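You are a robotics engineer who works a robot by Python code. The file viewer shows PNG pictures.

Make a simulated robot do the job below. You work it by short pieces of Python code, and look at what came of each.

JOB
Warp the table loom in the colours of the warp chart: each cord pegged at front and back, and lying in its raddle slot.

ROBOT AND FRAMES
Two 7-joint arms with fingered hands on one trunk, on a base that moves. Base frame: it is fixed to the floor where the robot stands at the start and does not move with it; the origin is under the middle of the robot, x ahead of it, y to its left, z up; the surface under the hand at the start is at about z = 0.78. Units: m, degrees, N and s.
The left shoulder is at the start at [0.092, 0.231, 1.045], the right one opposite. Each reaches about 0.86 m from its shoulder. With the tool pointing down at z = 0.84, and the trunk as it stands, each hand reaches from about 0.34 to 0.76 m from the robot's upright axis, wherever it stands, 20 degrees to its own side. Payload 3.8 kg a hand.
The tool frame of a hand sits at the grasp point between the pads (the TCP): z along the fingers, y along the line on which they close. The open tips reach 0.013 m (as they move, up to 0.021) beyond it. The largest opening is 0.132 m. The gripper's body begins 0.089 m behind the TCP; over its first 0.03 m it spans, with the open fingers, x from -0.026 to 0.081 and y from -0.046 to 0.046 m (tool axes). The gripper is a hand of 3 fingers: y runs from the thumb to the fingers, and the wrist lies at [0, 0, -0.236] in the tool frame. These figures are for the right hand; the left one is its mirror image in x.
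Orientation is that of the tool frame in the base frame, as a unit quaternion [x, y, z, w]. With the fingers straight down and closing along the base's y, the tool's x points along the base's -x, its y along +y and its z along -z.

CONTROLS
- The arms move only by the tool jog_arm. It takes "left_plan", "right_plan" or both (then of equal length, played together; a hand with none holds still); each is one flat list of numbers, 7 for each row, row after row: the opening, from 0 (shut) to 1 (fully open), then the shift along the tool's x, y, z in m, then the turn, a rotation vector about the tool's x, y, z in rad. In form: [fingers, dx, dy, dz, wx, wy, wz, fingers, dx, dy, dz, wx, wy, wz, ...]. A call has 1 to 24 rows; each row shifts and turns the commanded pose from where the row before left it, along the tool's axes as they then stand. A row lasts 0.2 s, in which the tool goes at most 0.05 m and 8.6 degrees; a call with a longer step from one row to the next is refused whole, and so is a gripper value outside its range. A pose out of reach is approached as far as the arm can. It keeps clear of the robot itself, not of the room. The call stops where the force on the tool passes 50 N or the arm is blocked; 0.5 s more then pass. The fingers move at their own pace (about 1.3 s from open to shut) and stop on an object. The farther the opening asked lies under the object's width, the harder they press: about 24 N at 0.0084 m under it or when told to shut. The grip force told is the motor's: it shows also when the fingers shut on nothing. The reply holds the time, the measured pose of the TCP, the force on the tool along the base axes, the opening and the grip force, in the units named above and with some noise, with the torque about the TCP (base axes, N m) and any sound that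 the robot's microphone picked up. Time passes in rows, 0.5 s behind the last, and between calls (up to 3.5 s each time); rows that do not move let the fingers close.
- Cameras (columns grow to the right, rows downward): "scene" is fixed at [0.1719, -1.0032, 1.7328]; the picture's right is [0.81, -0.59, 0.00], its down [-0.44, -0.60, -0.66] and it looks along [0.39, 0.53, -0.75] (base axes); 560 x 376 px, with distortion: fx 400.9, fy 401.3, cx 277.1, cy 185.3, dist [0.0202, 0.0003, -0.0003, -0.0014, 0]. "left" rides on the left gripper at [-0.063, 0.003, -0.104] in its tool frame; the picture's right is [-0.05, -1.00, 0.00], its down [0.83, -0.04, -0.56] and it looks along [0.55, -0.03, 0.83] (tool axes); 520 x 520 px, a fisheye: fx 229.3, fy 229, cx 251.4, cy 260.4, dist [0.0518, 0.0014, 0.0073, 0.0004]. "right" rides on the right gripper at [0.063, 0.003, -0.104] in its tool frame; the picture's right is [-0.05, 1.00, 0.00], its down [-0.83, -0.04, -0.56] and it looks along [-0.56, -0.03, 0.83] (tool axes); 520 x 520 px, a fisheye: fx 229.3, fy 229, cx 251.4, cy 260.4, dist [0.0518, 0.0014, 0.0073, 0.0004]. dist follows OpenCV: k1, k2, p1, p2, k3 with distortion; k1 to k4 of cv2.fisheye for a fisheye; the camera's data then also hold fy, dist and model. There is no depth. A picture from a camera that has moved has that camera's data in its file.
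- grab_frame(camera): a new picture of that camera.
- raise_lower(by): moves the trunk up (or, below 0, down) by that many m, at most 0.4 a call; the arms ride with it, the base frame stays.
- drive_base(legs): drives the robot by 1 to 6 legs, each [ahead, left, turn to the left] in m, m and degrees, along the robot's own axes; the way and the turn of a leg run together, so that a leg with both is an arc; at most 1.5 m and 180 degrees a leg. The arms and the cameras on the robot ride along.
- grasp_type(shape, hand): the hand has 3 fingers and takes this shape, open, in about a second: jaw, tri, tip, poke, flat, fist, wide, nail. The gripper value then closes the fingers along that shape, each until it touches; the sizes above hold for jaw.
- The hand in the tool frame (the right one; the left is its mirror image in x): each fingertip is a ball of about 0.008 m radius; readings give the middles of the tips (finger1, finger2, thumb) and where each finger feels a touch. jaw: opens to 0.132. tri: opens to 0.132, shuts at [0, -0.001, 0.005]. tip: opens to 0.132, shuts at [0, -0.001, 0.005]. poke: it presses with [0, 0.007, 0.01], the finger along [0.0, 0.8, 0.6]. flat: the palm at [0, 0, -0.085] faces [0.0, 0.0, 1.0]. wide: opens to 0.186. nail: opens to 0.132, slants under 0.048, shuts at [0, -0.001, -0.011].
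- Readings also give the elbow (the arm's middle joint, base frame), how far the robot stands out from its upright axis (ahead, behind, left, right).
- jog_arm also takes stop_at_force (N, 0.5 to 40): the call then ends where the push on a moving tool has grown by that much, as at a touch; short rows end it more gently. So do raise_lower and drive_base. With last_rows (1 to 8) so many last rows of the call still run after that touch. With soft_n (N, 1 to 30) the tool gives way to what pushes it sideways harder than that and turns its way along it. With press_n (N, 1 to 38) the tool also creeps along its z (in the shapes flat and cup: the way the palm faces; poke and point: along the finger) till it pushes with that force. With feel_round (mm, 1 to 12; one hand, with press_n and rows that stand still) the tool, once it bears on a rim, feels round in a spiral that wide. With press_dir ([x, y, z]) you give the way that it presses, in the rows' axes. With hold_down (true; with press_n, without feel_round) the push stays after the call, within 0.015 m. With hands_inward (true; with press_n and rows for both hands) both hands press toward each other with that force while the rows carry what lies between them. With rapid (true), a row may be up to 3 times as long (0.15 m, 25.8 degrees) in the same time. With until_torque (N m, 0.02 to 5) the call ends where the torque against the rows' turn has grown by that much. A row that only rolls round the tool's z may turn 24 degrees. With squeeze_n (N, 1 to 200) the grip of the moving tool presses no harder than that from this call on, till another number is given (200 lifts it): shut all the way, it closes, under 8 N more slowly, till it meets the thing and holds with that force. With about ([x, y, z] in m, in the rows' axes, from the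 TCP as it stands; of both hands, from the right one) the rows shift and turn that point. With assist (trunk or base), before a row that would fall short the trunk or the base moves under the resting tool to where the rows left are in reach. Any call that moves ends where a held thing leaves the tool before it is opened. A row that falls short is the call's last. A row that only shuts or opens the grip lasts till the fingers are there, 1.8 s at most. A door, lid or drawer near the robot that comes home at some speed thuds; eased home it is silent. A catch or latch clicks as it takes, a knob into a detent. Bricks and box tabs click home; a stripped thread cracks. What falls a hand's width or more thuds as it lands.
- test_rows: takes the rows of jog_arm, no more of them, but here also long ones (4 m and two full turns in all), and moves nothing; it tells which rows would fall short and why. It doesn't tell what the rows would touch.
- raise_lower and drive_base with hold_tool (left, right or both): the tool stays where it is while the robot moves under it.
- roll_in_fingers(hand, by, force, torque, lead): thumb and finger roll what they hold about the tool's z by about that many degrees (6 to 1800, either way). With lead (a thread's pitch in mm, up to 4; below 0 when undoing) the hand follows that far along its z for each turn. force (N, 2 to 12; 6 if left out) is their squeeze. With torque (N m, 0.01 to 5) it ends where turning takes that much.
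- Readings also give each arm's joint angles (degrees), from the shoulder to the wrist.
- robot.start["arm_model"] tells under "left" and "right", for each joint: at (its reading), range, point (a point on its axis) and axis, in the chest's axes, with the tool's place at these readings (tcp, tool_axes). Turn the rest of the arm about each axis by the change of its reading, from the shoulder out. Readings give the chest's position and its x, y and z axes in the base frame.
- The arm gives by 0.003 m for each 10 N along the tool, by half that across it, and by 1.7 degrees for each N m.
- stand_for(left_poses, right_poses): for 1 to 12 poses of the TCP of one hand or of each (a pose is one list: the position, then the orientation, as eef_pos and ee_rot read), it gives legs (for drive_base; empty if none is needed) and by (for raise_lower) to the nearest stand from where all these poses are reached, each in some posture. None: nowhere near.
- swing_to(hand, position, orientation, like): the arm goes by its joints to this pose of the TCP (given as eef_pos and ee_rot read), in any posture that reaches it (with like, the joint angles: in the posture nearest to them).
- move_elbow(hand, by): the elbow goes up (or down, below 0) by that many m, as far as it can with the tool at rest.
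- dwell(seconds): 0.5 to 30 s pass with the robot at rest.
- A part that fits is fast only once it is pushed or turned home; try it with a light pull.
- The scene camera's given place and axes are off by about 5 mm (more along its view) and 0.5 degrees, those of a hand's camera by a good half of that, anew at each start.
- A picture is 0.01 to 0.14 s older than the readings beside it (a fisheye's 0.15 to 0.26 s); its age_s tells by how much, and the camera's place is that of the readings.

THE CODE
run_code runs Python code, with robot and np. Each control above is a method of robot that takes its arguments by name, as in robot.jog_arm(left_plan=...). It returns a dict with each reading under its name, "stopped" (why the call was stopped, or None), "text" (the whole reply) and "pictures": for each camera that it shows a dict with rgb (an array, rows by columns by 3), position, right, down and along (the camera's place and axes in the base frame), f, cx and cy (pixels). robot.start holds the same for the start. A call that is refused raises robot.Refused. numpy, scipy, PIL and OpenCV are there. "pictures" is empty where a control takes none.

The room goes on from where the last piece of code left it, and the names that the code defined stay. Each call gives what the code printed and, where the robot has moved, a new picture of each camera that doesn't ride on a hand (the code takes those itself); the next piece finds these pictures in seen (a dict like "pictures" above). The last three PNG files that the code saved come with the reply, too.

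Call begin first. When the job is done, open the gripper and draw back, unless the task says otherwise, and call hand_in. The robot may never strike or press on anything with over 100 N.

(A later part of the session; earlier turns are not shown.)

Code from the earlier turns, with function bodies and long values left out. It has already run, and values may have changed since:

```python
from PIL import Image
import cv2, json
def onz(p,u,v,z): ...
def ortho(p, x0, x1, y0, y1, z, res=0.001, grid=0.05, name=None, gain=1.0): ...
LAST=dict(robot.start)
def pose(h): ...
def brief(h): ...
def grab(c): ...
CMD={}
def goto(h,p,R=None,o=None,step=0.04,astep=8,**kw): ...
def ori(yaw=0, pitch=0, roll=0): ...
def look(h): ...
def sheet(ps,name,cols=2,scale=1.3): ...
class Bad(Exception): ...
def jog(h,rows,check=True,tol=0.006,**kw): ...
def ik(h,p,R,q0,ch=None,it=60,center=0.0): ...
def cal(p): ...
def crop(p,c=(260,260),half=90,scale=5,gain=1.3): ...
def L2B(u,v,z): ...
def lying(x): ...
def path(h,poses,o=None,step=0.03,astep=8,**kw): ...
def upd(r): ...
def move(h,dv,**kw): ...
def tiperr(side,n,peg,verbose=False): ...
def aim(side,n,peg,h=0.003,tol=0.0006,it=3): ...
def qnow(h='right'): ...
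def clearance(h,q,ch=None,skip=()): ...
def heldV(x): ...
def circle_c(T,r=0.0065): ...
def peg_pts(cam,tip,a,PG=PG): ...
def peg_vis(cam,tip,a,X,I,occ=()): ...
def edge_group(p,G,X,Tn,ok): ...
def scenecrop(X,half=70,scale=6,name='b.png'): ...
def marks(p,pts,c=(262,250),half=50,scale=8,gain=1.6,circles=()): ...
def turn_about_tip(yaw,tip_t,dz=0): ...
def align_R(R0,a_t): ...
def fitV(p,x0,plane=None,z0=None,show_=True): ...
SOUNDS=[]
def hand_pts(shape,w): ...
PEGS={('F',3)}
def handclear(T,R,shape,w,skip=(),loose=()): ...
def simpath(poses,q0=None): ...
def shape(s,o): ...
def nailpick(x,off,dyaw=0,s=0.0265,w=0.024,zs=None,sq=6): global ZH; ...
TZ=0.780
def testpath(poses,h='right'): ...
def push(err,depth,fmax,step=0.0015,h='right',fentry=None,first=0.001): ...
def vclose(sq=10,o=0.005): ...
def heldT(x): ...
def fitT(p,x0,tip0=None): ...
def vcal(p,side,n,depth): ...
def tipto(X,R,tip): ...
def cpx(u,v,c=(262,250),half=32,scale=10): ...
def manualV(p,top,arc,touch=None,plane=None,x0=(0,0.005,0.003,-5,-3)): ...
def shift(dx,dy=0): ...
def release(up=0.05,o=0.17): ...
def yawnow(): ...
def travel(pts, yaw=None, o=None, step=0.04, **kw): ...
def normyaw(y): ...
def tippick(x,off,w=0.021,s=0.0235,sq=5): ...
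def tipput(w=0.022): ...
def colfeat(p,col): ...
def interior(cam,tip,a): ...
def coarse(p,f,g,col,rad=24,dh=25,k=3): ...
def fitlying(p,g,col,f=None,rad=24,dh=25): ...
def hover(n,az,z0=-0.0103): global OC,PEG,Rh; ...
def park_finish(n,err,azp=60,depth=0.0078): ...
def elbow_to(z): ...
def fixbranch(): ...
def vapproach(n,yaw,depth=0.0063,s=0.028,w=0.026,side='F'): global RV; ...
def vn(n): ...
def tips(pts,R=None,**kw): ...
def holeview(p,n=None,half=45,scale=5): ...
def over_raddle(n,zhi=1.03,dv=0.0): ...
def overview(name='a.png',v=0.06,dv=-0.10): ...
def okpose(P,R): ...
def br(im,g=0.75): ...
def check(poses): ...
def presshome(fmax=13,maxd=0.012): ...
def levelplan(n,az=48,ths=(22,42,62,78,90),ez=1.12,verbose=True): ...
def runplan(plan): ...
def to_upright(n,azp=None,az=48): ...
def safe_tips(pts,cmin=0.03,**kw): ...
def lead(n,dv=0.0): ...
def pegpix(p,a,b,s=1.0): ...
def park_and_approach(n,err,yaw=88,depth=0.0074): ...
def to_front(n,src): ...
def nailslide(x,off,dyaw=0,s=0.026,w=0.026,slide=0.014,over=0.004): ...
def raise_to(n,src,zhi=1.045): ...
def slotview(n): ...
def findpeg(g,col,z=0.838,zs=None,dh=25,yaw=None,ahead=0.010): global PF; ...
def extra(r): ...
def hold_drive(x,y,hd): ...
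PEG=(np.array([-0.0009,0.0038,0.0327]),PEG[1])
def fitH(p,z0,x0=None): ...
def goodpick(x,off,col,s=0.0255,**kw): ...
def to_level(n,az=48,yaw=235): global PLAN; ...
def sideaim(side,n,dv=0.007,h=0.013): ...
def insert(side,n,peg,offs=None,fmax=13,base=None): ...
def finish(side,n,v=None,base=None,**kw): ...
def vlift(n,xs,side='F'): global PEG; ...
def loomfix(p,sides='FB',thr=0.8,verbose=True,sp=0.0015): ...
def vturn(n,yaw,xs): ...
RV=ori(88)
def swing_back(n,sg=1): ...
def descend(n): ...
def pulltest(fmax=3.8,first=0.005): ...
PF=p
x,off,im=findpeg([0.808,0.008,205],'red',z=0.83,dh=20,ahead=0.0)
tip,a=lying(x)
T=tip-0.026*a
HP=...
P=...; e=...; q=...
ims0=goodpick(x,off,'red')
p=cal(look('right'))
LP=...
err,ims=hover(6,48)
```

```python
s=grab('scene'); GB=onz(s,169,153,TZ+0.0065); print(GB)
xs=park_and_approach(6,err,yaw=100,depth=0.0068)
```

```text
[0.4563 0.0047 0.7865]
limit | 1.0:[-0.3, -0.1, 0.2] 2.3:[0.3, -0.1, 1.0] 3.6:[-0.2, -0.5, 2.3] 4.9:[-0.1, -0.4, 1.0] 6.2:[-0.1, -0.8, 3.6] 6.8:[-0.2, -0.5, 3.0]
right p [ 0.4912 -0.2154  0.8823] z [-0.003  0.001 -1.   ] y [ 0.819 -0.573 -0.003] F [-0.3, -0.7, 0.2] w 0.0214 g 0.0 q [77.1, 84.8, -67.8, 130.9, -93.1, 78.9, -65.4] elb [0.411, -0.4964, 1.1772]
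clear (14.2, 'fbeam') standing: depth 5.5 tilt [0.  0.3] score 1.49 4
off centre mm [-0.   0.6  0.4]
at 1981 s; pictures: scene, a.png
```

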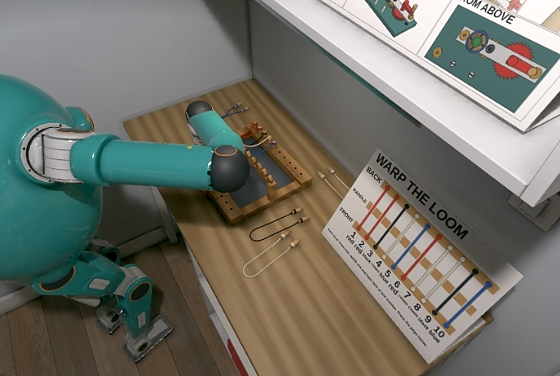

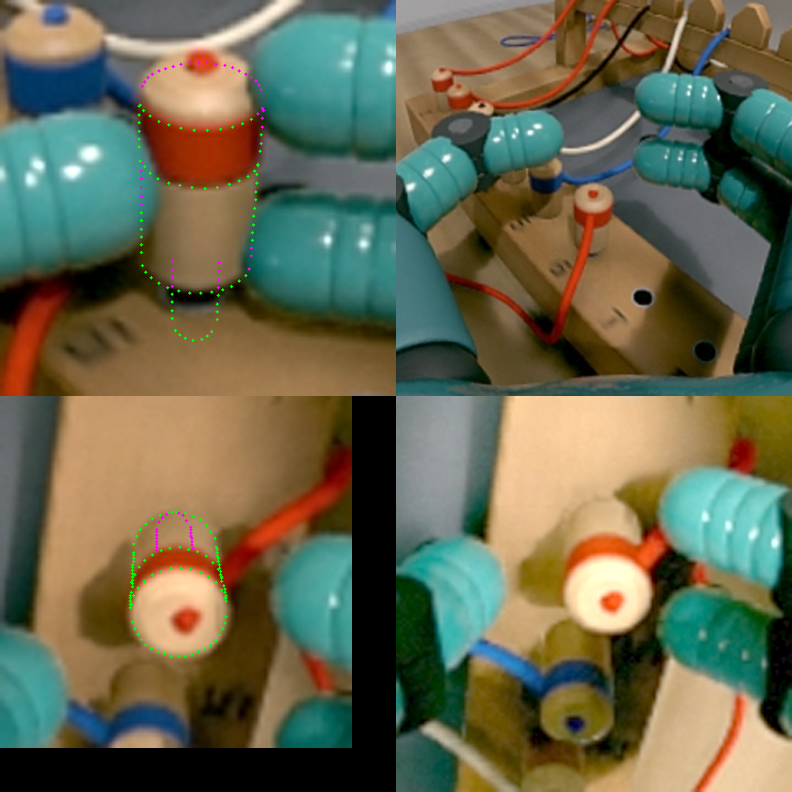

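```python
def presshome(fmax=10.5,maxd=0.014):
    P0=CMD['right'][0].copy(); n0=len(SOUNDS); log=[]; res='limit'
    for dep in np.arange(0.002,maxd+1e-4,0.002):
        goto('right',P0-[0,0,dep],step=0.003,stop_at_force=12,tol=0.01); upd(robot.dwell(seconds=0.5)); F=LAST['right_mean force']; log.append('%.0f:%s'%(dep*1000,np.round(F,1).tolist()))
        if any('snap' in s for s in SOUNDS[n0:]): res='snap'; break
        if F[2]>fmax: res='force'; break
    print(res,' '.join(log)); return res
def vpress():
    p2=vclose(10,0.003); f=np.array(LAST['right_fingertips'])
    if abs(f[0,1]-f[1,1])>0.006:
        jog('right',[[0.2,0,0,0,0,0,0]]*3); p=look('right')
        sheet([cv2.resize(br(crop(q,(260,250),60,3,1.0)),(360,360)) for q in (p2,p)],'a.png',scale=1.3); raise Bad('lopsided, reopened')
    res=presshome(); p=look('right'); print(LAST['right_fingertips'],LAST['right_grip_force'])
    ims=[cv2.resize(br(crop(q,(260,250),60,3,1.0)),(360,360)) for q in (p2,p)]
    if res!='snap': sheet(ims,'a.png',scale=1.3); raise Bad(res)
    release(0.04); print(LAST.get('right_touch')); return ims
xs,ims=vturn(6,114,xs)
ims=vpress()
shape('nail',0.18)
travel([[0.45,-0.12,0.93],[0.44,0.0,0.90]],90)
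p=cal(look('right')); sheet(ims,'b.png',scale=1.0)
Image.fromarray(br(ortho(p,0.36,0.56,-0.14,0.10,TZ+0.0065,res=0.0004))).save('a.png')
```

```text
clear (13.6, 'pegF5') standing: depth 5.5 tilt [0.2 0. ] score 1.40 4
off centre mm [-0.4 -0.7 -0.6]
[[0.0112, 0.0092, 0.0044], [-0.0126, 0.0079, 0.0053], [-0.0001, -0.0114, 0.0037]] [[0.0059, 0.0061, 0.0054], [-0.0054, 0.0053, 0.005], [-0.0001, -0.0046, 0.004]] 7.6 0.0038 [-0.06, -0.01, -0.13]
heard: snap
snap 2:[0.1, 0.6, 2.0] 4:[-0.5, 0.0, 5.2] 6:[-0.4, -0.4, 5.3] 8:[-0.2, 0.7, 5.0] 10:[0.2, 0.7, 6.5]
[[0.0112, 0.0092, 0.0044], [-0.0121, 0.0067, 0.005], [0.0001, -0.0106, 0.0041]] 9.7
None
at 2006 s; pictures: scene, b.png, a.png
```

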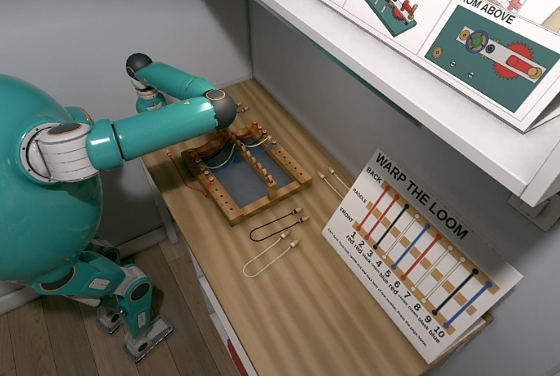

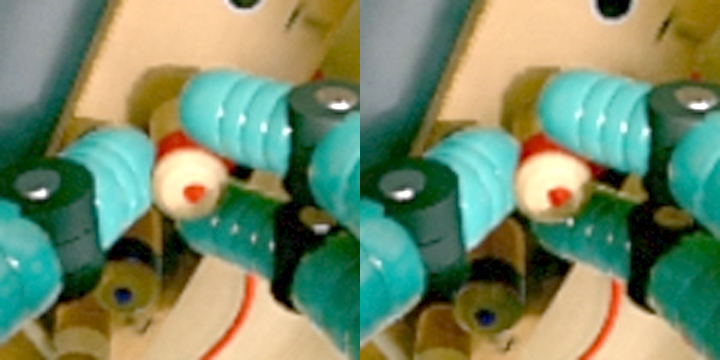

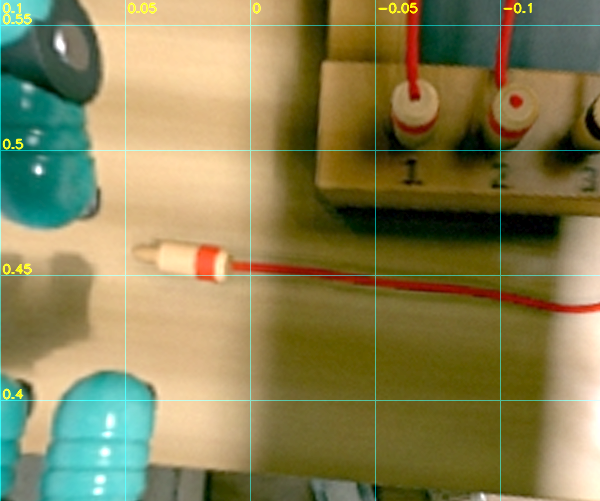

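```python
x,off,im=findpeg([0.456,0.026,84],'red',z=0.825,dh=15)
tip,a=lying(x); T=tip-0.026*a; T[2]=TZ-0.002; c=handclear(T,ori(x[2]),'nail',0.024); print(c); assert c[0]>2
ims0=goodpick(x,off,'red')
travel([[0.43,0.01,0.88],[0.42,-0.12,0.91],[0.435,-0.25,0.90]],235,step=0.03)
to_level(8)
err,ims=hover(8,48); sheet(ims0+ims,'a.png',cols=2,scale=1.1); print(LAST['right_width'])
```

```text
peg [ 0.4568  0.0251 80.0046] score 1.29 1.60
(31.2, 'fbeam')
touch at 0.7778 [None, None, [0.0, -0.0205, -0.0027]]
[[0.0121, 0.0118, -0.0109], [-0.0117, 0.0119, -0.011], [0.0003, -0.0152, -0.0122]] [[0.0099, 0.0081, -0.008], [-0.0105, 0.007, -0.0092], [0.0007, -0.0078, -0.0113]] 6.1
[[0.0121, 0.0118, -0.0109], [-0.0117, 0.0119, -0.011], [0.0003, -0.0137, -0.0117]] [[0.0093, 0.0061, -0.0098], [-0.0114, 0.0054, -0.0098], [0.0001, -0.0079, -0.0117]] 6.6 0.0103
in hand [  0.2  -0.5 -10.3] [-0.8 -0.7] score 1.21
right p [ 0.488  -0.2753  0.8828] z [0.67  0.742 0.001] y [ 0.742 -0.67  -0.003] F [0.3, -0.2, -0.1] w 0.0091 g 4.4 q [-19.0, 85.8, -27.4, 119.9, -119.7, -49.1, -98.6] elb [0.2135, -0.5931, 1.1173]
in hand [  0.6  -0.9 -10.3] [-2.5  0.3] score 1.53
clear (0.7, 'fbeam')
tip-hole mm [-2.1  1.9  4.7] axis [-0.    -0.005 -1.   ] ['F8', 'F9']
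tip-hole mm [-0.6 -0.5  3.1] axis [-0.003 -0.003 -1.   ] ['F9']
tip-hole mm [0.5 0.6 2.8] axis [-0.002 -0.005 -1.   ] ['F8', 'F9']
0.0089
at 2035 s; pictures: scene, a.png
```

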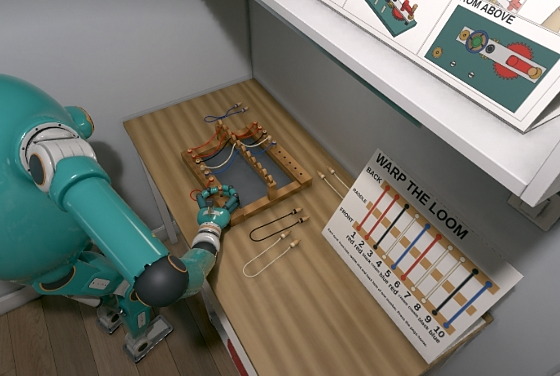

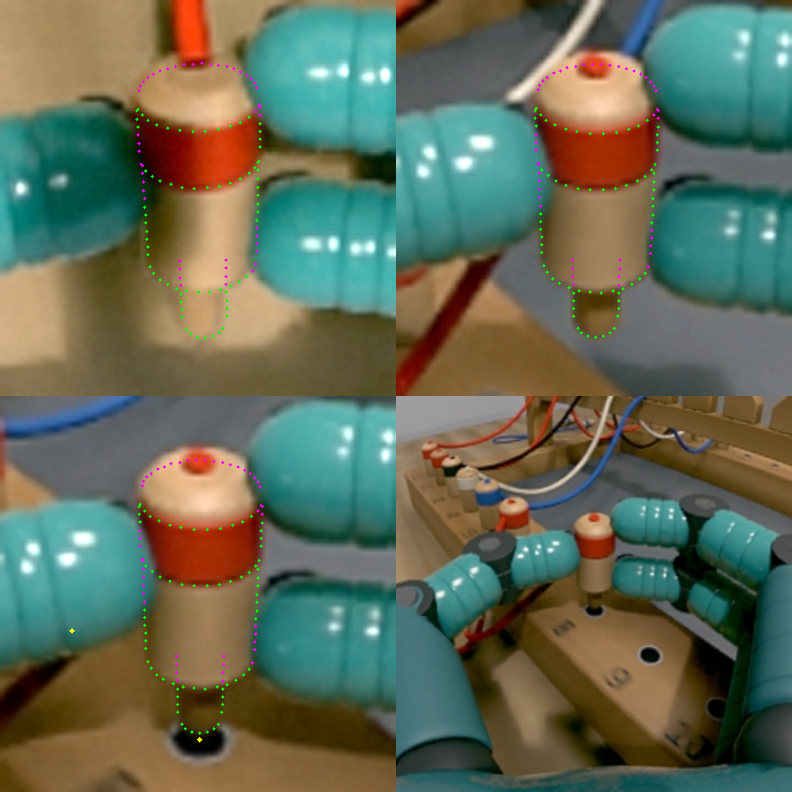

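```python
xs=park_and_approach(8,err,yaw=88,depth=0.0072)
```

```text
limit | 1.0:[-0.5, -0.2, 0.4] 2.3:[-0.4, -0.2, 1.5] 3.6:[-0.3, -0.2, 2.0] 4.9:[0.2, -0.1, 1.6] 6.2:[0.4, -0.1, 2.6] 7.2:[-0.0, -0.3, 4.1]
right p [ 0.4896 -0.2759  0.8834] z [-0.006 -0.001 -1.   ] y [ 0.816 -0.578 -0.005] F [0.2, 0.5, 0.3] w 0.0211 g 0.2 q [66.0, 95.5, -60.0, 131.9, -91.3, 75.2, -75.2] elb [0.3638, -0.5331, 1.1975]
clear (13.8, 'fbeam') standing: depth 5.9 tilt [-1.7 -1. ] score 1.30 4
off centre mm [-0.1 -0.7 -1.1]
at 2067 s; pictures: scene, a.png
```

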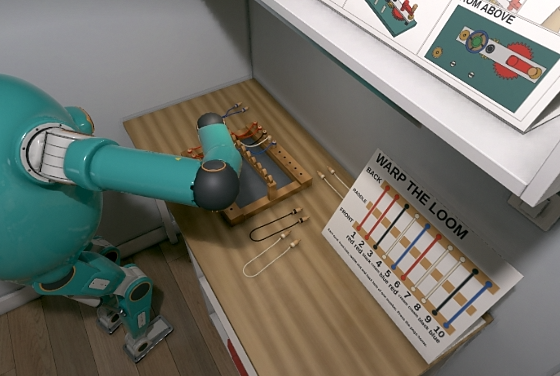

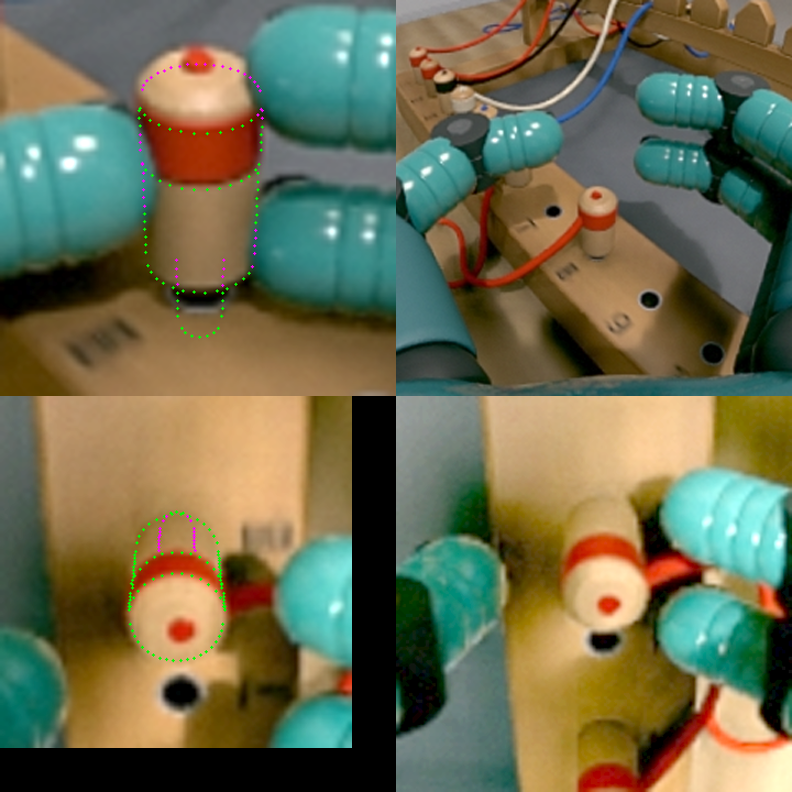

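```python
def over_right(n,src,amp=0.13,sh=0.043):
    global RV
    v=vn(n); RV=ori(88)
    safe_tips([L2B(-0.01,vn(src)-0.02,0.92),L2B(0.0,v-amp,1.0),L2B(0.03,v-amp,1.04),L2B(0.10,v-amp*0.8,1.032)],step=0.02,cmin=0.025)
    if sh: shift(sh)
    safe_tips([L2B(0.15,v-0.04,1.025),L2B(0.165,v,1.02),L2B(0.19,v,0.995),L2B(0.23,v,0.955)],step=0.014,cmin=0.025)
    return slotview(n)
p2=vlift(8,xs); print(PEG)
Image.fromarray(over_right(6,8)).save('a.png')
```

```text
[[0.0119, 0.0094, 0.0048], [-0.0124, 0.009, 0.0052], [0.0004, -0.0101, 0.0026]] [[0.0057, 0.0066, 0.0048], [-0.0057, 0.0072, 0.0054], [0.0005, -0.0029, 0.003]] 10.0 0.0051 [-0.13, -0.15, -0.07]
tip by hole [ 0.5  3.5 33.4] 2
[[0.0119, 0.0094, 0.0048], [-0.0124, 0.009, 0.0052], [0.0004, -0.0101, 0.0026]] [[0.0055, 0.0057, 0.0043], [-0.0062, 0.0066, 0.0045], [0.0003, -0.0026, 0.0026]] 9.9
(array([0.0003, 0.0024, 0.0334]), array([0., 0., 1.]))
base [0.121, -0.0451, 14.7] (0.073, 'lwall/knuckle')
[[0.0114, 0.0094, 0.0038], [-0.0124, 0.009, 0.0052], [0.0004, -0.0101, 0.0026]] 10.1 [0.18, -0.11, -0.3] (0.108, 'bwall/knuckle')
at 2081 s; pictures: scene, a.png
```

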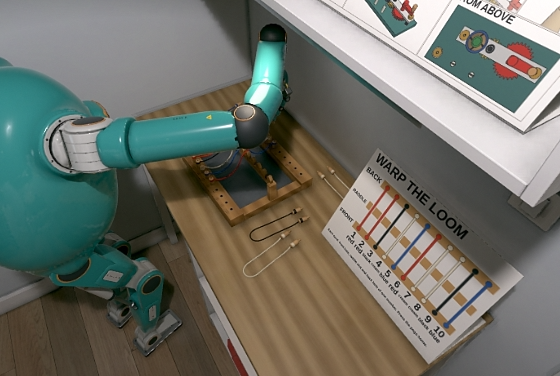

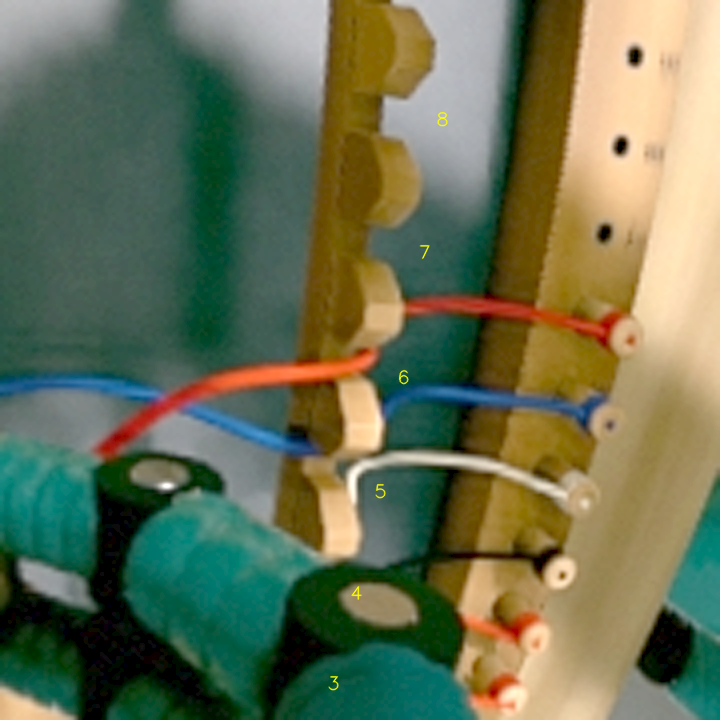

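```python
def insert(side,n,peg,offs=None,fmax=10.5,base=None):
    offs=offs or [(0,0)]+[(0.0019*np.cos(t),0.0019*np.sin(t)) for t in np.radians([0,120,240,60,180,300])]
    if base is None:
        err,p=aim(side,n,peg,h=0.0025,tol=0.0005); base=CMD['right'][0]-err
    else:
        goto('right',base+[0,0,0.012],step=0.005); goto('right',base+[0,0,0.003],step=0.004,stop_at_force=2.5); err,p=tiperr(side,n,peg)
    n0=len(SOUNDS)
    for ox,oy in offs:
        P0=base+[ox,oy,0]; goto('right',P0+[0,0,0.002],step=0.004); log=[]; ok=True
        for dep,lim in ((0.0007,1.9),(0.0017,2.2),(0.0027,2.6),(0.0037,3.1),(0.0049,3.6),(0.006,4.2)):
            goto('right',P0-[0,0,dep],step=0.003,stop_at_force=2.5); upd(robot.dwell(seconds=0.5)); F=LAST['right_mean force']; log.append('%.1f:%s'%(dep*1000,np.round(F,1).tolist()))
            if F[2]>lim: ok=False; break
        print('(%.1f %.1f)'%(ox*1000,oy*1000),' '.join(log))
        if ok: break
        goto('right',P0+[0,0,0.002],step=0.004)
        if dep>0.004: return 'doubt',p
    if not ok: return 'not entered',p
    log=[]; res='limit'
    for dep in np.arange(0.008,0.0201,0.002):
        goto('right',P0-[0,0,dep],step=0.003,stop_at_force=12,tol=0.01); upd(robot.dwell(seconds=0.5)); F=LAST['right_mean force']; log.append('%.0f:%s'%(dep*1000,np.round(F,1).tolist()))
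        if any('snap' in s for s in SOUNDS[n0:]): res='snap'; break
        if F[2]>(fmax if dep>0.009 else 7.2): res='force'; break
    print(res,' '.join(log)); return res,p
base=descend(6); import shutil; shutil.copy('a.png','b.png')
finish('B',6,v=0.0,base=base)
```

```text
tip-hole mm [-1.9  6.3 12.9] axis [-0.001  0.001 -1.   ] ['B6', 'B7', 'B8', 'B9', 'B10']
tip-hole mm [-1.9  6.2 12.9] axis [-0.001  0.001 -1.   ] ['B6', 'B7', 'B8', 'B9', 'B10']
[[0.0114, 0.0094, 0.0038], [-0.0124, 0.009, 0.0052], [0.0004, -0.0101, 0.0026]] [[0.0069, 0.0061, 0.004], [-0.0051, 0.0063, 0.0053], [-0.0003, -0.0026, 0.0026]] 10.0 [0.19, -0.2, -0.34]
tip-hole mm [-1.2  1.   4.1] axis [-0.001  0.001 -1.   ] ['B7', 'B8', 'B9', 'B10']
(0.0 0.0) 0.7:[-0.0, 0.0, -0.2] 1.7:[-0.2, -0.1, -0.4] 2.7:[-0.6, -0.5, 0.8] 3.7:[-0.4, -0.8, 0.6] 4.9:[0.0, -0.3, 2.7] 6.0:[-0.2, -0.4, 3.2]
force 8:[-0.3, -0.1, 5.3] 10:[-0.1, -1.0, 7.4] 12:[-0.2, -1.4, 8.6] 14:[1.3, -1.2, 9.2] 16:[0.1, -1.4, 9.1] 18:[0.9, -1.2, 10.6]
force [[0.0114, 0.0094, 0.0038], [-0.0115, 0.0043, 0.0029], [0.0001, -0.0082, 0.0012]] 10.2 ['heard: snap', 'heard: snap', 'heard: snap']
Traceback (most recent call last):
  File "code212", line 25, in <module>
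    finish('B',6,v=0.0,base=base)
    ~~~~~~^^^^^^^^^^^^^^^^^^^^^^^
  File "code186", line 35, in finish
    sheet([holeview(p0),cv2.resize(br(crop(p,(260,250),45,5,1)),(450,450))],'a.png'); raise Bad(res)
                                                                                      ^^^^^^^^^^^^^^
Bad: force
at 2101 s; pictures: scene, b.png, a.png
```

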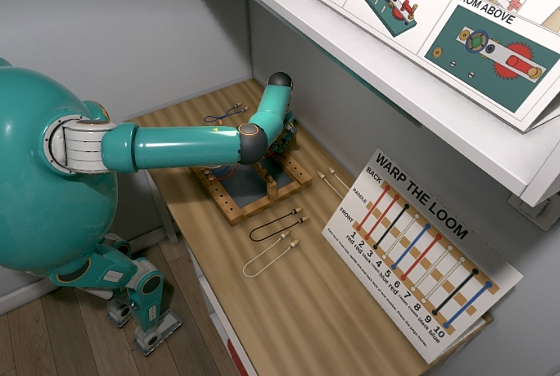

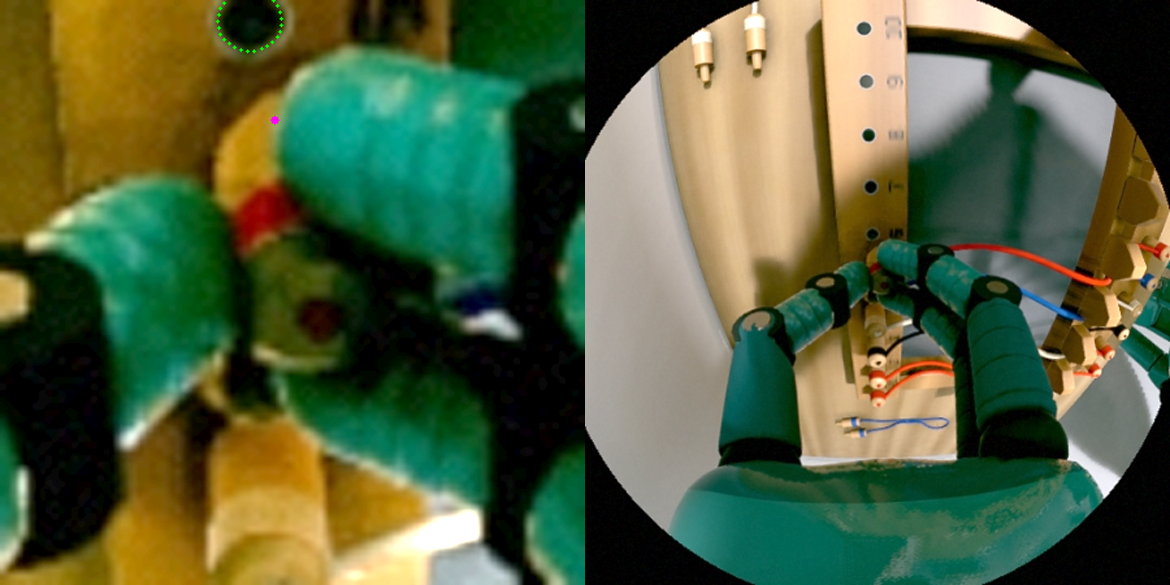

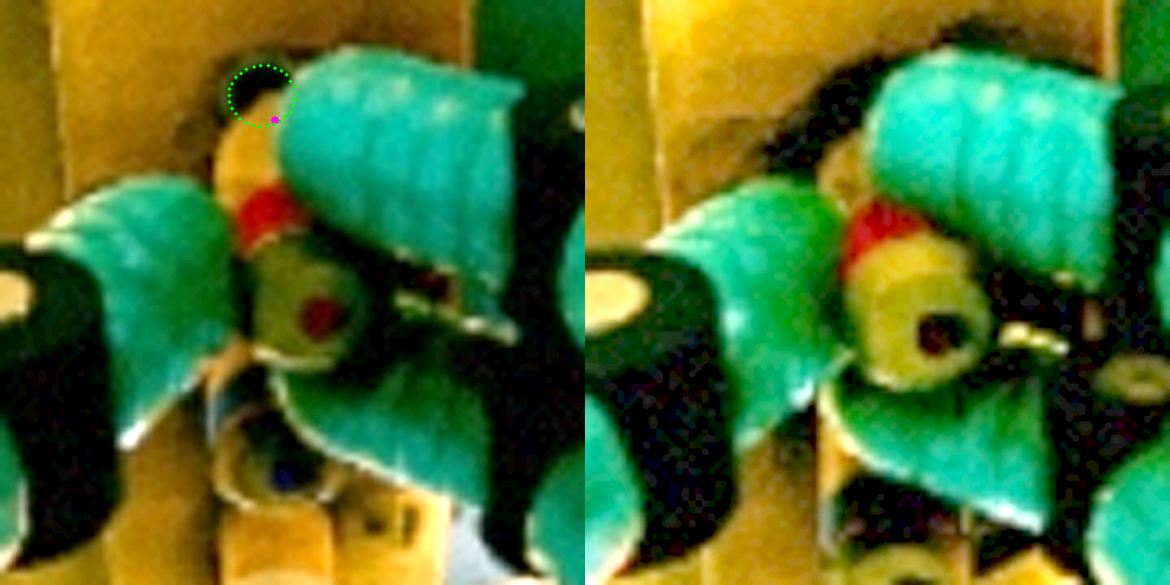

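```python
move('right',[0,0,0.004],tol=0.01); jog('right',[[0.2,0,0,0,0,0,0]]*3); PEGS.add(('B',6)); print(LAST.get('right_touch'),SOUNDS[-1],len(SOUNDS))
move('right',[0,0,0.03],step=0.01)
xs,im0=vapproach(6,88,depth=0.0105,side='B'); p=look('right')
sheet([im0,cv2.resize(br(crop(p,(260,250),60,3,1.0)),(360,360))],'a.png',scale=1.5)
```

```text
None heard: snap 11
clear (9.1, 'bbeam') standing: depth 10.1 tilt [ 0.8 -0.2] score 1.30 4
off centre mm [-0.5  0.6  0.9]
at 2110 s; pictures: scene, a.png
```

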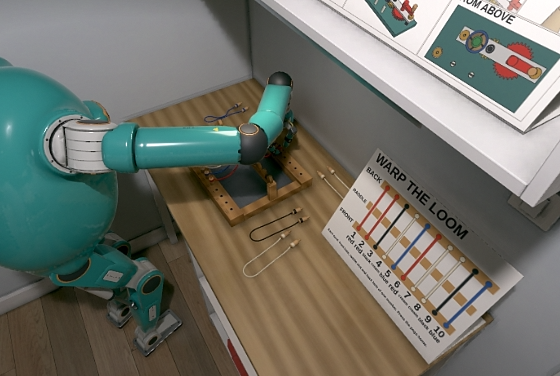

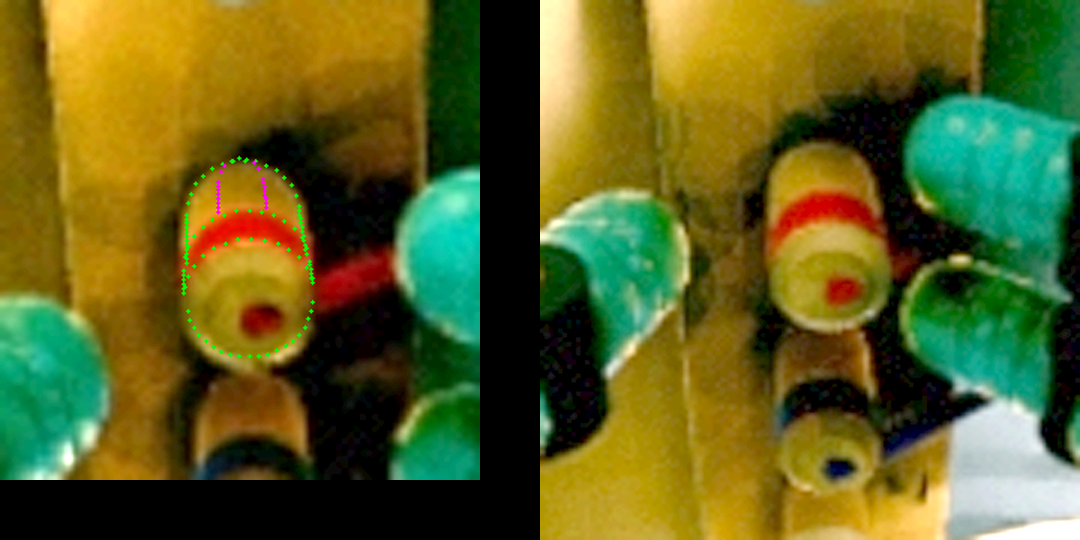

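```python
p2=vclose(14,0.003)
res=presshome(fmax=13.5,maxd=0.012); p=look('right'); print(LAST['right_fingertips'],LAST['right_grip_force'])
sheet([cv2.resize(br(crop(q,(260,250),60,3,1.0)),(360,360)) for q in (p2,p)],'a.png',scale=1.4)
```

```text
[[0.0125, 0.013, 0.0064], [-0.0123, 0.0038, 0.0032], [-0.0008, -0.0075, 0.0046]] [[0.0068, 0.0101, 0.0061], [-0.0045, 0.0045, 0.0034], [0.0011, -0.0012, 0.0046]] 12.7 0.0004 [0.34, -0.33, 0.2]
heard: snap
snap 2:[1.8, -1.5, 4.1] 4:[1.7, -1.8, 5.5] 6:[1.7, -2.0, 8.5] 8:[2.4, -3.1, 9.1] 10:[2.3, -2.0, 7.3]
[[0.0123, 0.0117, 0.006], [-0.0124, 0.0017, 0.0014], [-0.0002, -0.0073, 0.0031]] 13.7
at 2118 s; pictures: scene, a.png
```

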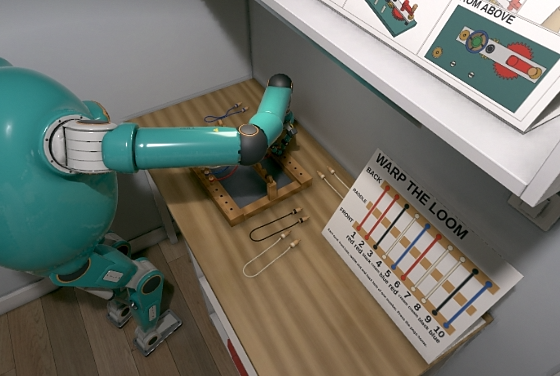

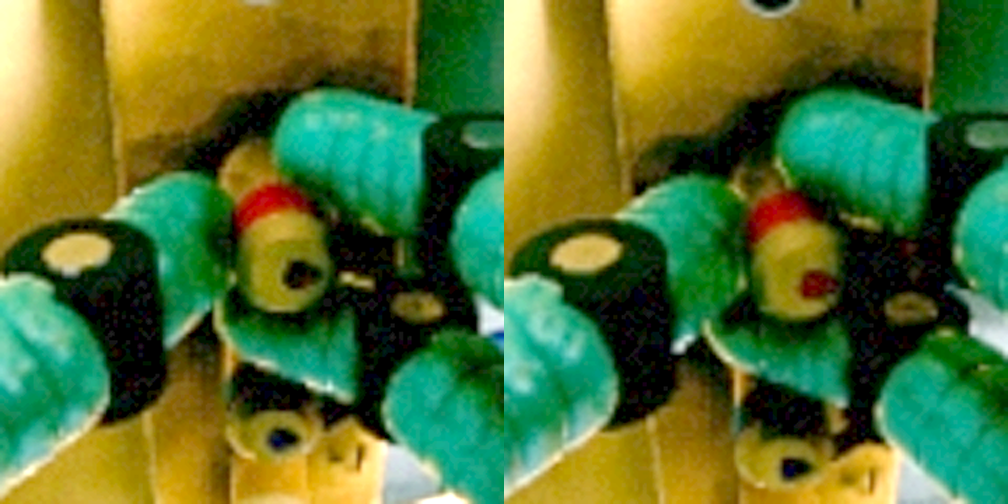

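```python
move('right',[0,0,0.003],tol=0.01); release(0.04); print(LAST.get('right_touch'))
xs,im0=vapproach(2,88,depth=0.0105,side='B'); p=look('right')
sheet([im0,cv2.resize(br(crop(p,(260,250),60,3,1.0)),(360,360))],'a.png',scale=1.5)
```

```text
None
no holes seen
clear (9.1, 'bbeam') standing: depth 10.3 tilt [ 0.1 -1.3] score 1.43 0
no holes seen
off centre mm [-0.   0.3  0.1]
at 2128 s; pictures: scene, a.png
```

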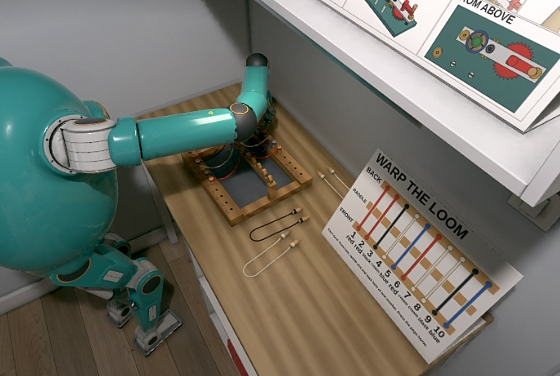

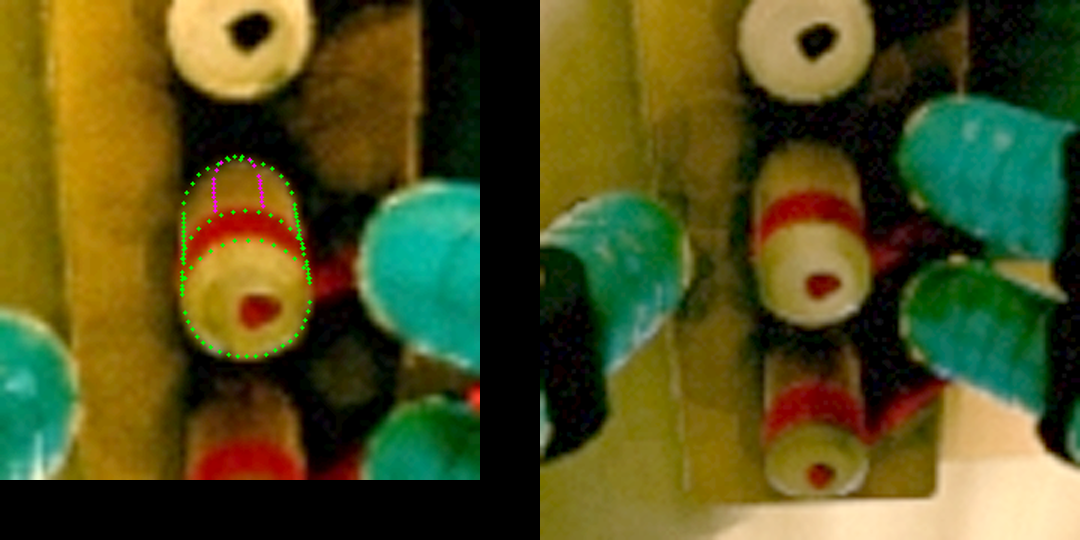

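```python
move('right',[0.0014,0,0])
p2=vclose(13,0.003)
res=presshome(fmax=13.5,maxd=0.012); p=look('right'); print(LAST['right_fingertips'],LAST['right_grip_force'])
sheet([cv2.resize(br(crop(q,(260,250),60,3,1.0)),(360,360)) for q in (p2,p)],'a.png',scale=1.4)
```

```text
[[0.0123, 0.0093, 0.0055], [-0.0118, 0.0085, 0.0049], [0.0002, -0.011, 0.0027]] [[0.0075, 0.0058, 0.0053], [-0.0058, 0.0064, 0.005], [0.0005, -0.0042, 0.0032]] 9.2 0.0053 [-0.42, -0.11, -0.1]
force 2:[-0.6, -0.5, 1.0] 4:[0.2, -0.1, 4.5] 6:[-0.9, -1.1, 7.6] 8:[-1.3, -0.7, 10.7] 10:[-0.3, -0.0, 11.9] 12:[-1.8, -1.3, 13.8]
[[0.0125, 0.0091, 0.0042], [-0.0117, 0.0066, 0.003], [0.0, -0.0091, 0.0031]] 13.1
at 2137 s; pictures: scene, a.png
```

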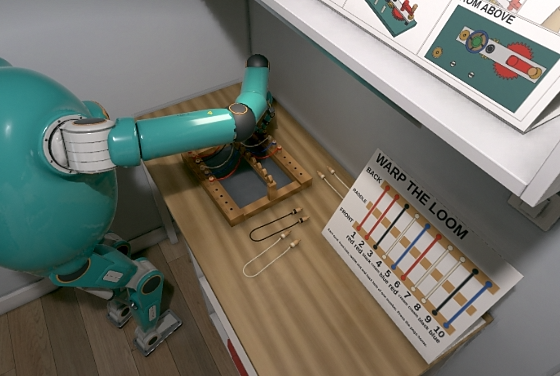

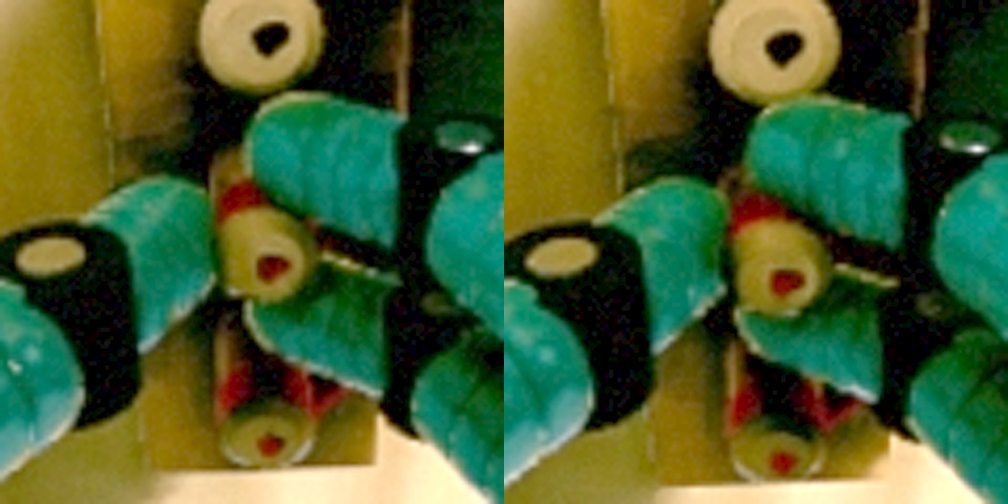

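```python
P0=CMD['right'][0].copy(); n0=len(SOUNDS); log=[]; fmin=0
for up in [0.004,0.007,0.008,0.009,0.010,0.011,0.012,0.013,0.014,0.015]:
    goto('right',P0+[0,0,up],step=0.003,tol=0.01); upd(robot.dwell(seconds=0.5)); F=LAST['right_mean force']; log.append('%.0f:%.1f(z%.1f)'%(up*1000,F[2],(pose('right')[0][2]-P0[2])*1000))
    if len(SOUNDS)>n0 or (fmin<-3.5 and F[2]>fmin+1.2): break
    fmin=min(fmin,F[2])
print(' '.join(log),SOUNDS[n0:])
p=look('right'); print(LAST['right_fingertips'],LAST['right_grip_force'])
Image.fromarray(cv2.resize(br(crop(p,(260,250),60,3,1.0)),(500,500))).save('a.png')
```

```text
4:8.2(z8.1) 7:3.8(z8.5) 8:1.6(z8.9) 9:1.9(z8.9) 10:-0.2(z9.3) 11:-0.1(z10.3) 12:-0.3(z11.5) 13:0.1(z13.9) 14:-0.5(z15.6) 15:-0.1(z15.6) []
[[0.0122, 0.009, 0.0051], [-0.0114, 0.0068, 0.0044], [0.0, -0.01, 0.0027]] 8.9
at 2150 s; pictures: scene, a.png
```

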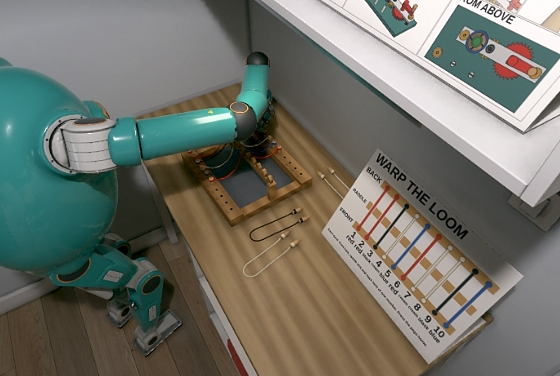

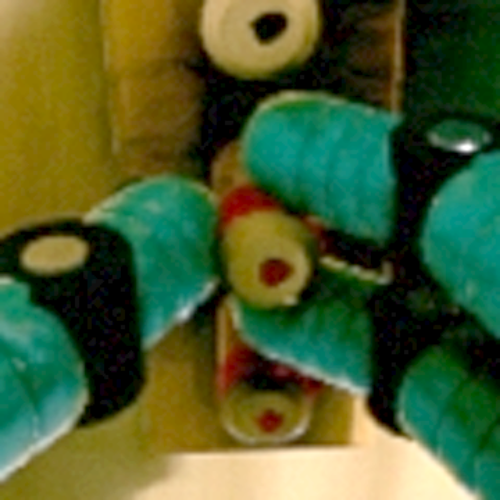

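```python
log=[]
for k in range(4):
    move('right',[0,0,0.002],step=0.002); upd(robot.dwell(seconds=0.5)); log.append(LAST['right_mean force'])
print(log,SOUNDS[n0:])
move('right',[0,0,0.008],step=0.004); PEGS.discard(('B',2))
PEG=(np.array([-0.0003,0.0024,0.0325]),PEG[1]); RV=ori(88)
base,p=sideaim('B',2); print(LAST['right_fingertips'],LAST.get('right_touch'),LAST['right_grip_force'],LAST['right_mean force'])
sheet([holeview(p),cv2.resize(br(crop(p,(270,240),70,3,1.0)),(450,450))],'a.png',scale=1.4)
```

```text
heard: pop
[[-0.54, 0.25, -0.75], [-0.45, -0.28, -0.27], [0.34, 0.02, -0.14], [-0.33, 0.02, 0.08]] ['heard: pop']
tip-hole mm [-0.8  7.2 13. ] axis [ 0.001  0.001 -1.   ] ['B2']
tip-hole mm [-1.   6.9 12.8] axis [ 0.001  0.001 -1.   ] ['B2']
[[0.0122, 0.009, 0.0051], [-0.0114, 0.0068, 0.0044], [0.0, -0.01, 0.0027]] [[0.0068, 0.006, 0.0045], [-0.0065, 0.0046, 0.0038], [-0.0002, -0.0048, 0.0027]] 8.9 [0.11, 0.5, -0.15]
at 2157 s; pictures: scene, a.png
```

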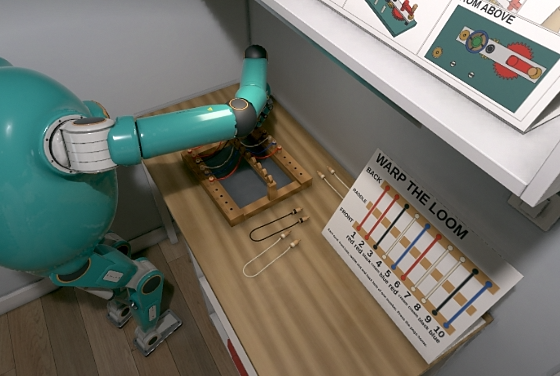

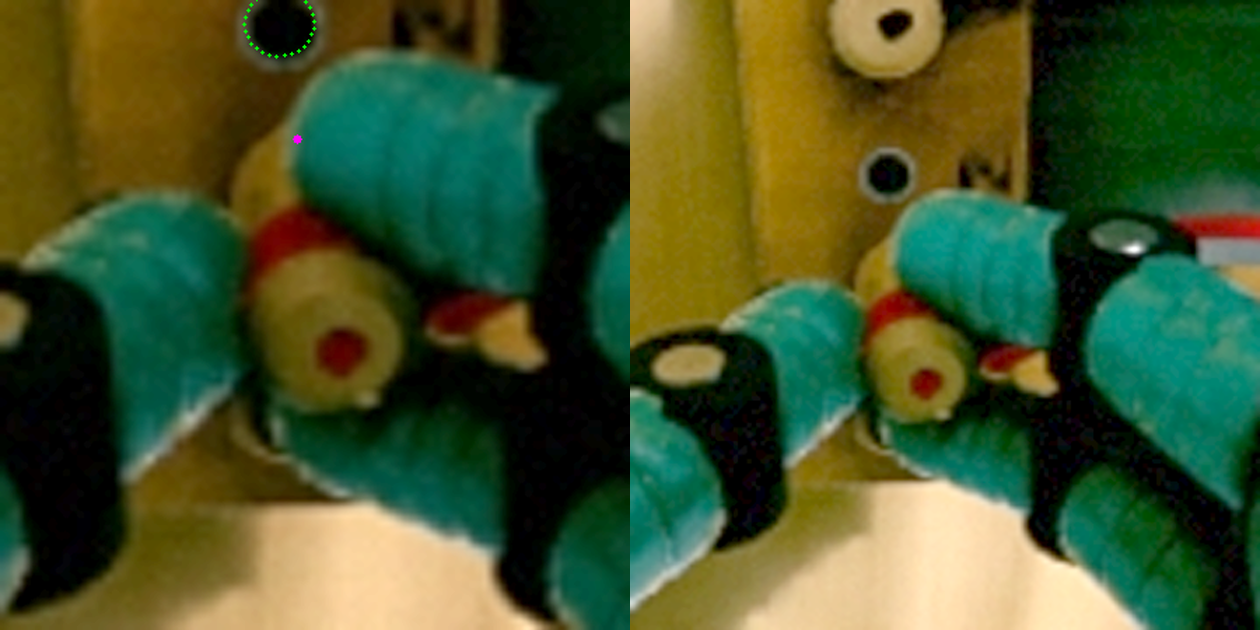

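```python
finish('B',2,v=0.03,base=base,fmax=12.5)
```

```text
no holes seen
tip-hole mm [ 0.9 -0.3  3.2] axis [ 0.001  0.001 -1.   ] []
(0.0 0.0) 0.7:[-0.2, 0.4, -0.1] 1.7:[-0.3, -0.4, -0.3] 2.7:[-0.4, 0.1, -0.0] 3.7:[0.1, 0.5, 0.5] 4.9:[-0.1, 0.6, 0.6] 6.0:[-0.2, 0.2, 1.2]
heard: snap
snap 8:[0.8, 0.2, 2.0] 10:[1.1, 0.7, 2.8] 12:[1.0, 0.8, 6.0] 14:[0.7, 1.5, 7.8] 16:[1.2, 0.8, 7.4] 18:[1.6, 0.6, 7.3]
snap [[0.0123, 0.0078, 0.0049], [-0.012, 0.006, 0.0037], [0.0004, -0.0083, 0.0029]] 12.7 ['heard: snap', 'heard: pop', 'heard: snap']
at 2179 s; pictures: scene, a.png
```

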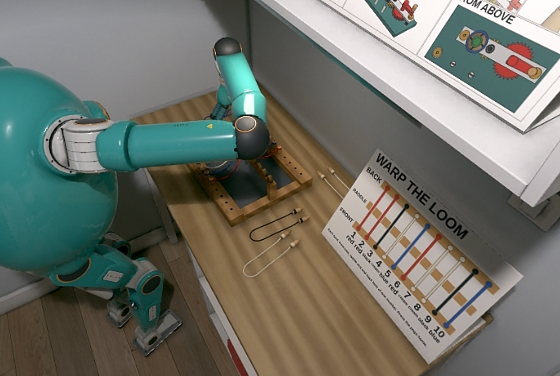

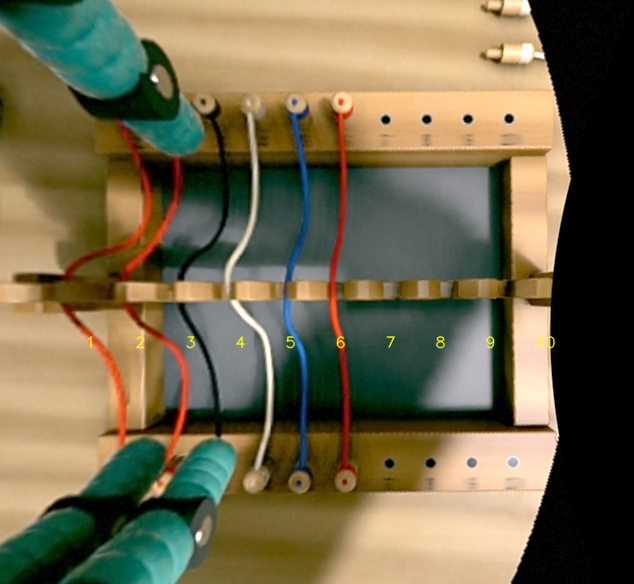

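```python
travel([0.58,-0.30,0.98],60,o=0.9)
shift(-0.047)
route=[(np.array([0.56,-0.43,0.95]),ori(20)),(np.array([0.57,-0.47,0.89]),ori(0))]
check(route); path('right',route)
p=cal(look('right')); brief('right'); print(clearance('right',qnow(),skip=('tip',)))
Image.fromarray(br(ortho(p,0.38,0.72,-0.62,-0.33,TZ+0.005,res=0.0004))).save('a.png')
```

```text
base [0.073, -0.0476, 14.5] (0.077, 'lwall/knuckle')
every row is in reach
[ 0.56 -0.43  0.95] [ 60. 111. -55. 108. -74.  75. 100.] 0.0 (0.068, 'raddle/tip')
[ 0.57 -0.47  0.89] [ 55. 108. -60. 101. -76.  67. 113.] 0.0 (0.043, 'raddle/knuckle')
right p [ 0.5699 -0.4699  0.8898] z [ 0.    -0.002 -1.   ] y [-0.002  1.    -0.002] F [1.2, -0.6, -0.2] w 0.119 g 0.1 q [55.2, 108.3, -60.2, 101.1, -75.9, 66.7, 113.6] elb [0.3071, -0.5545, 1.2374]
(0.042, 'raddle/knuckle')
at 2185 s; pictures: scene, a.png
```

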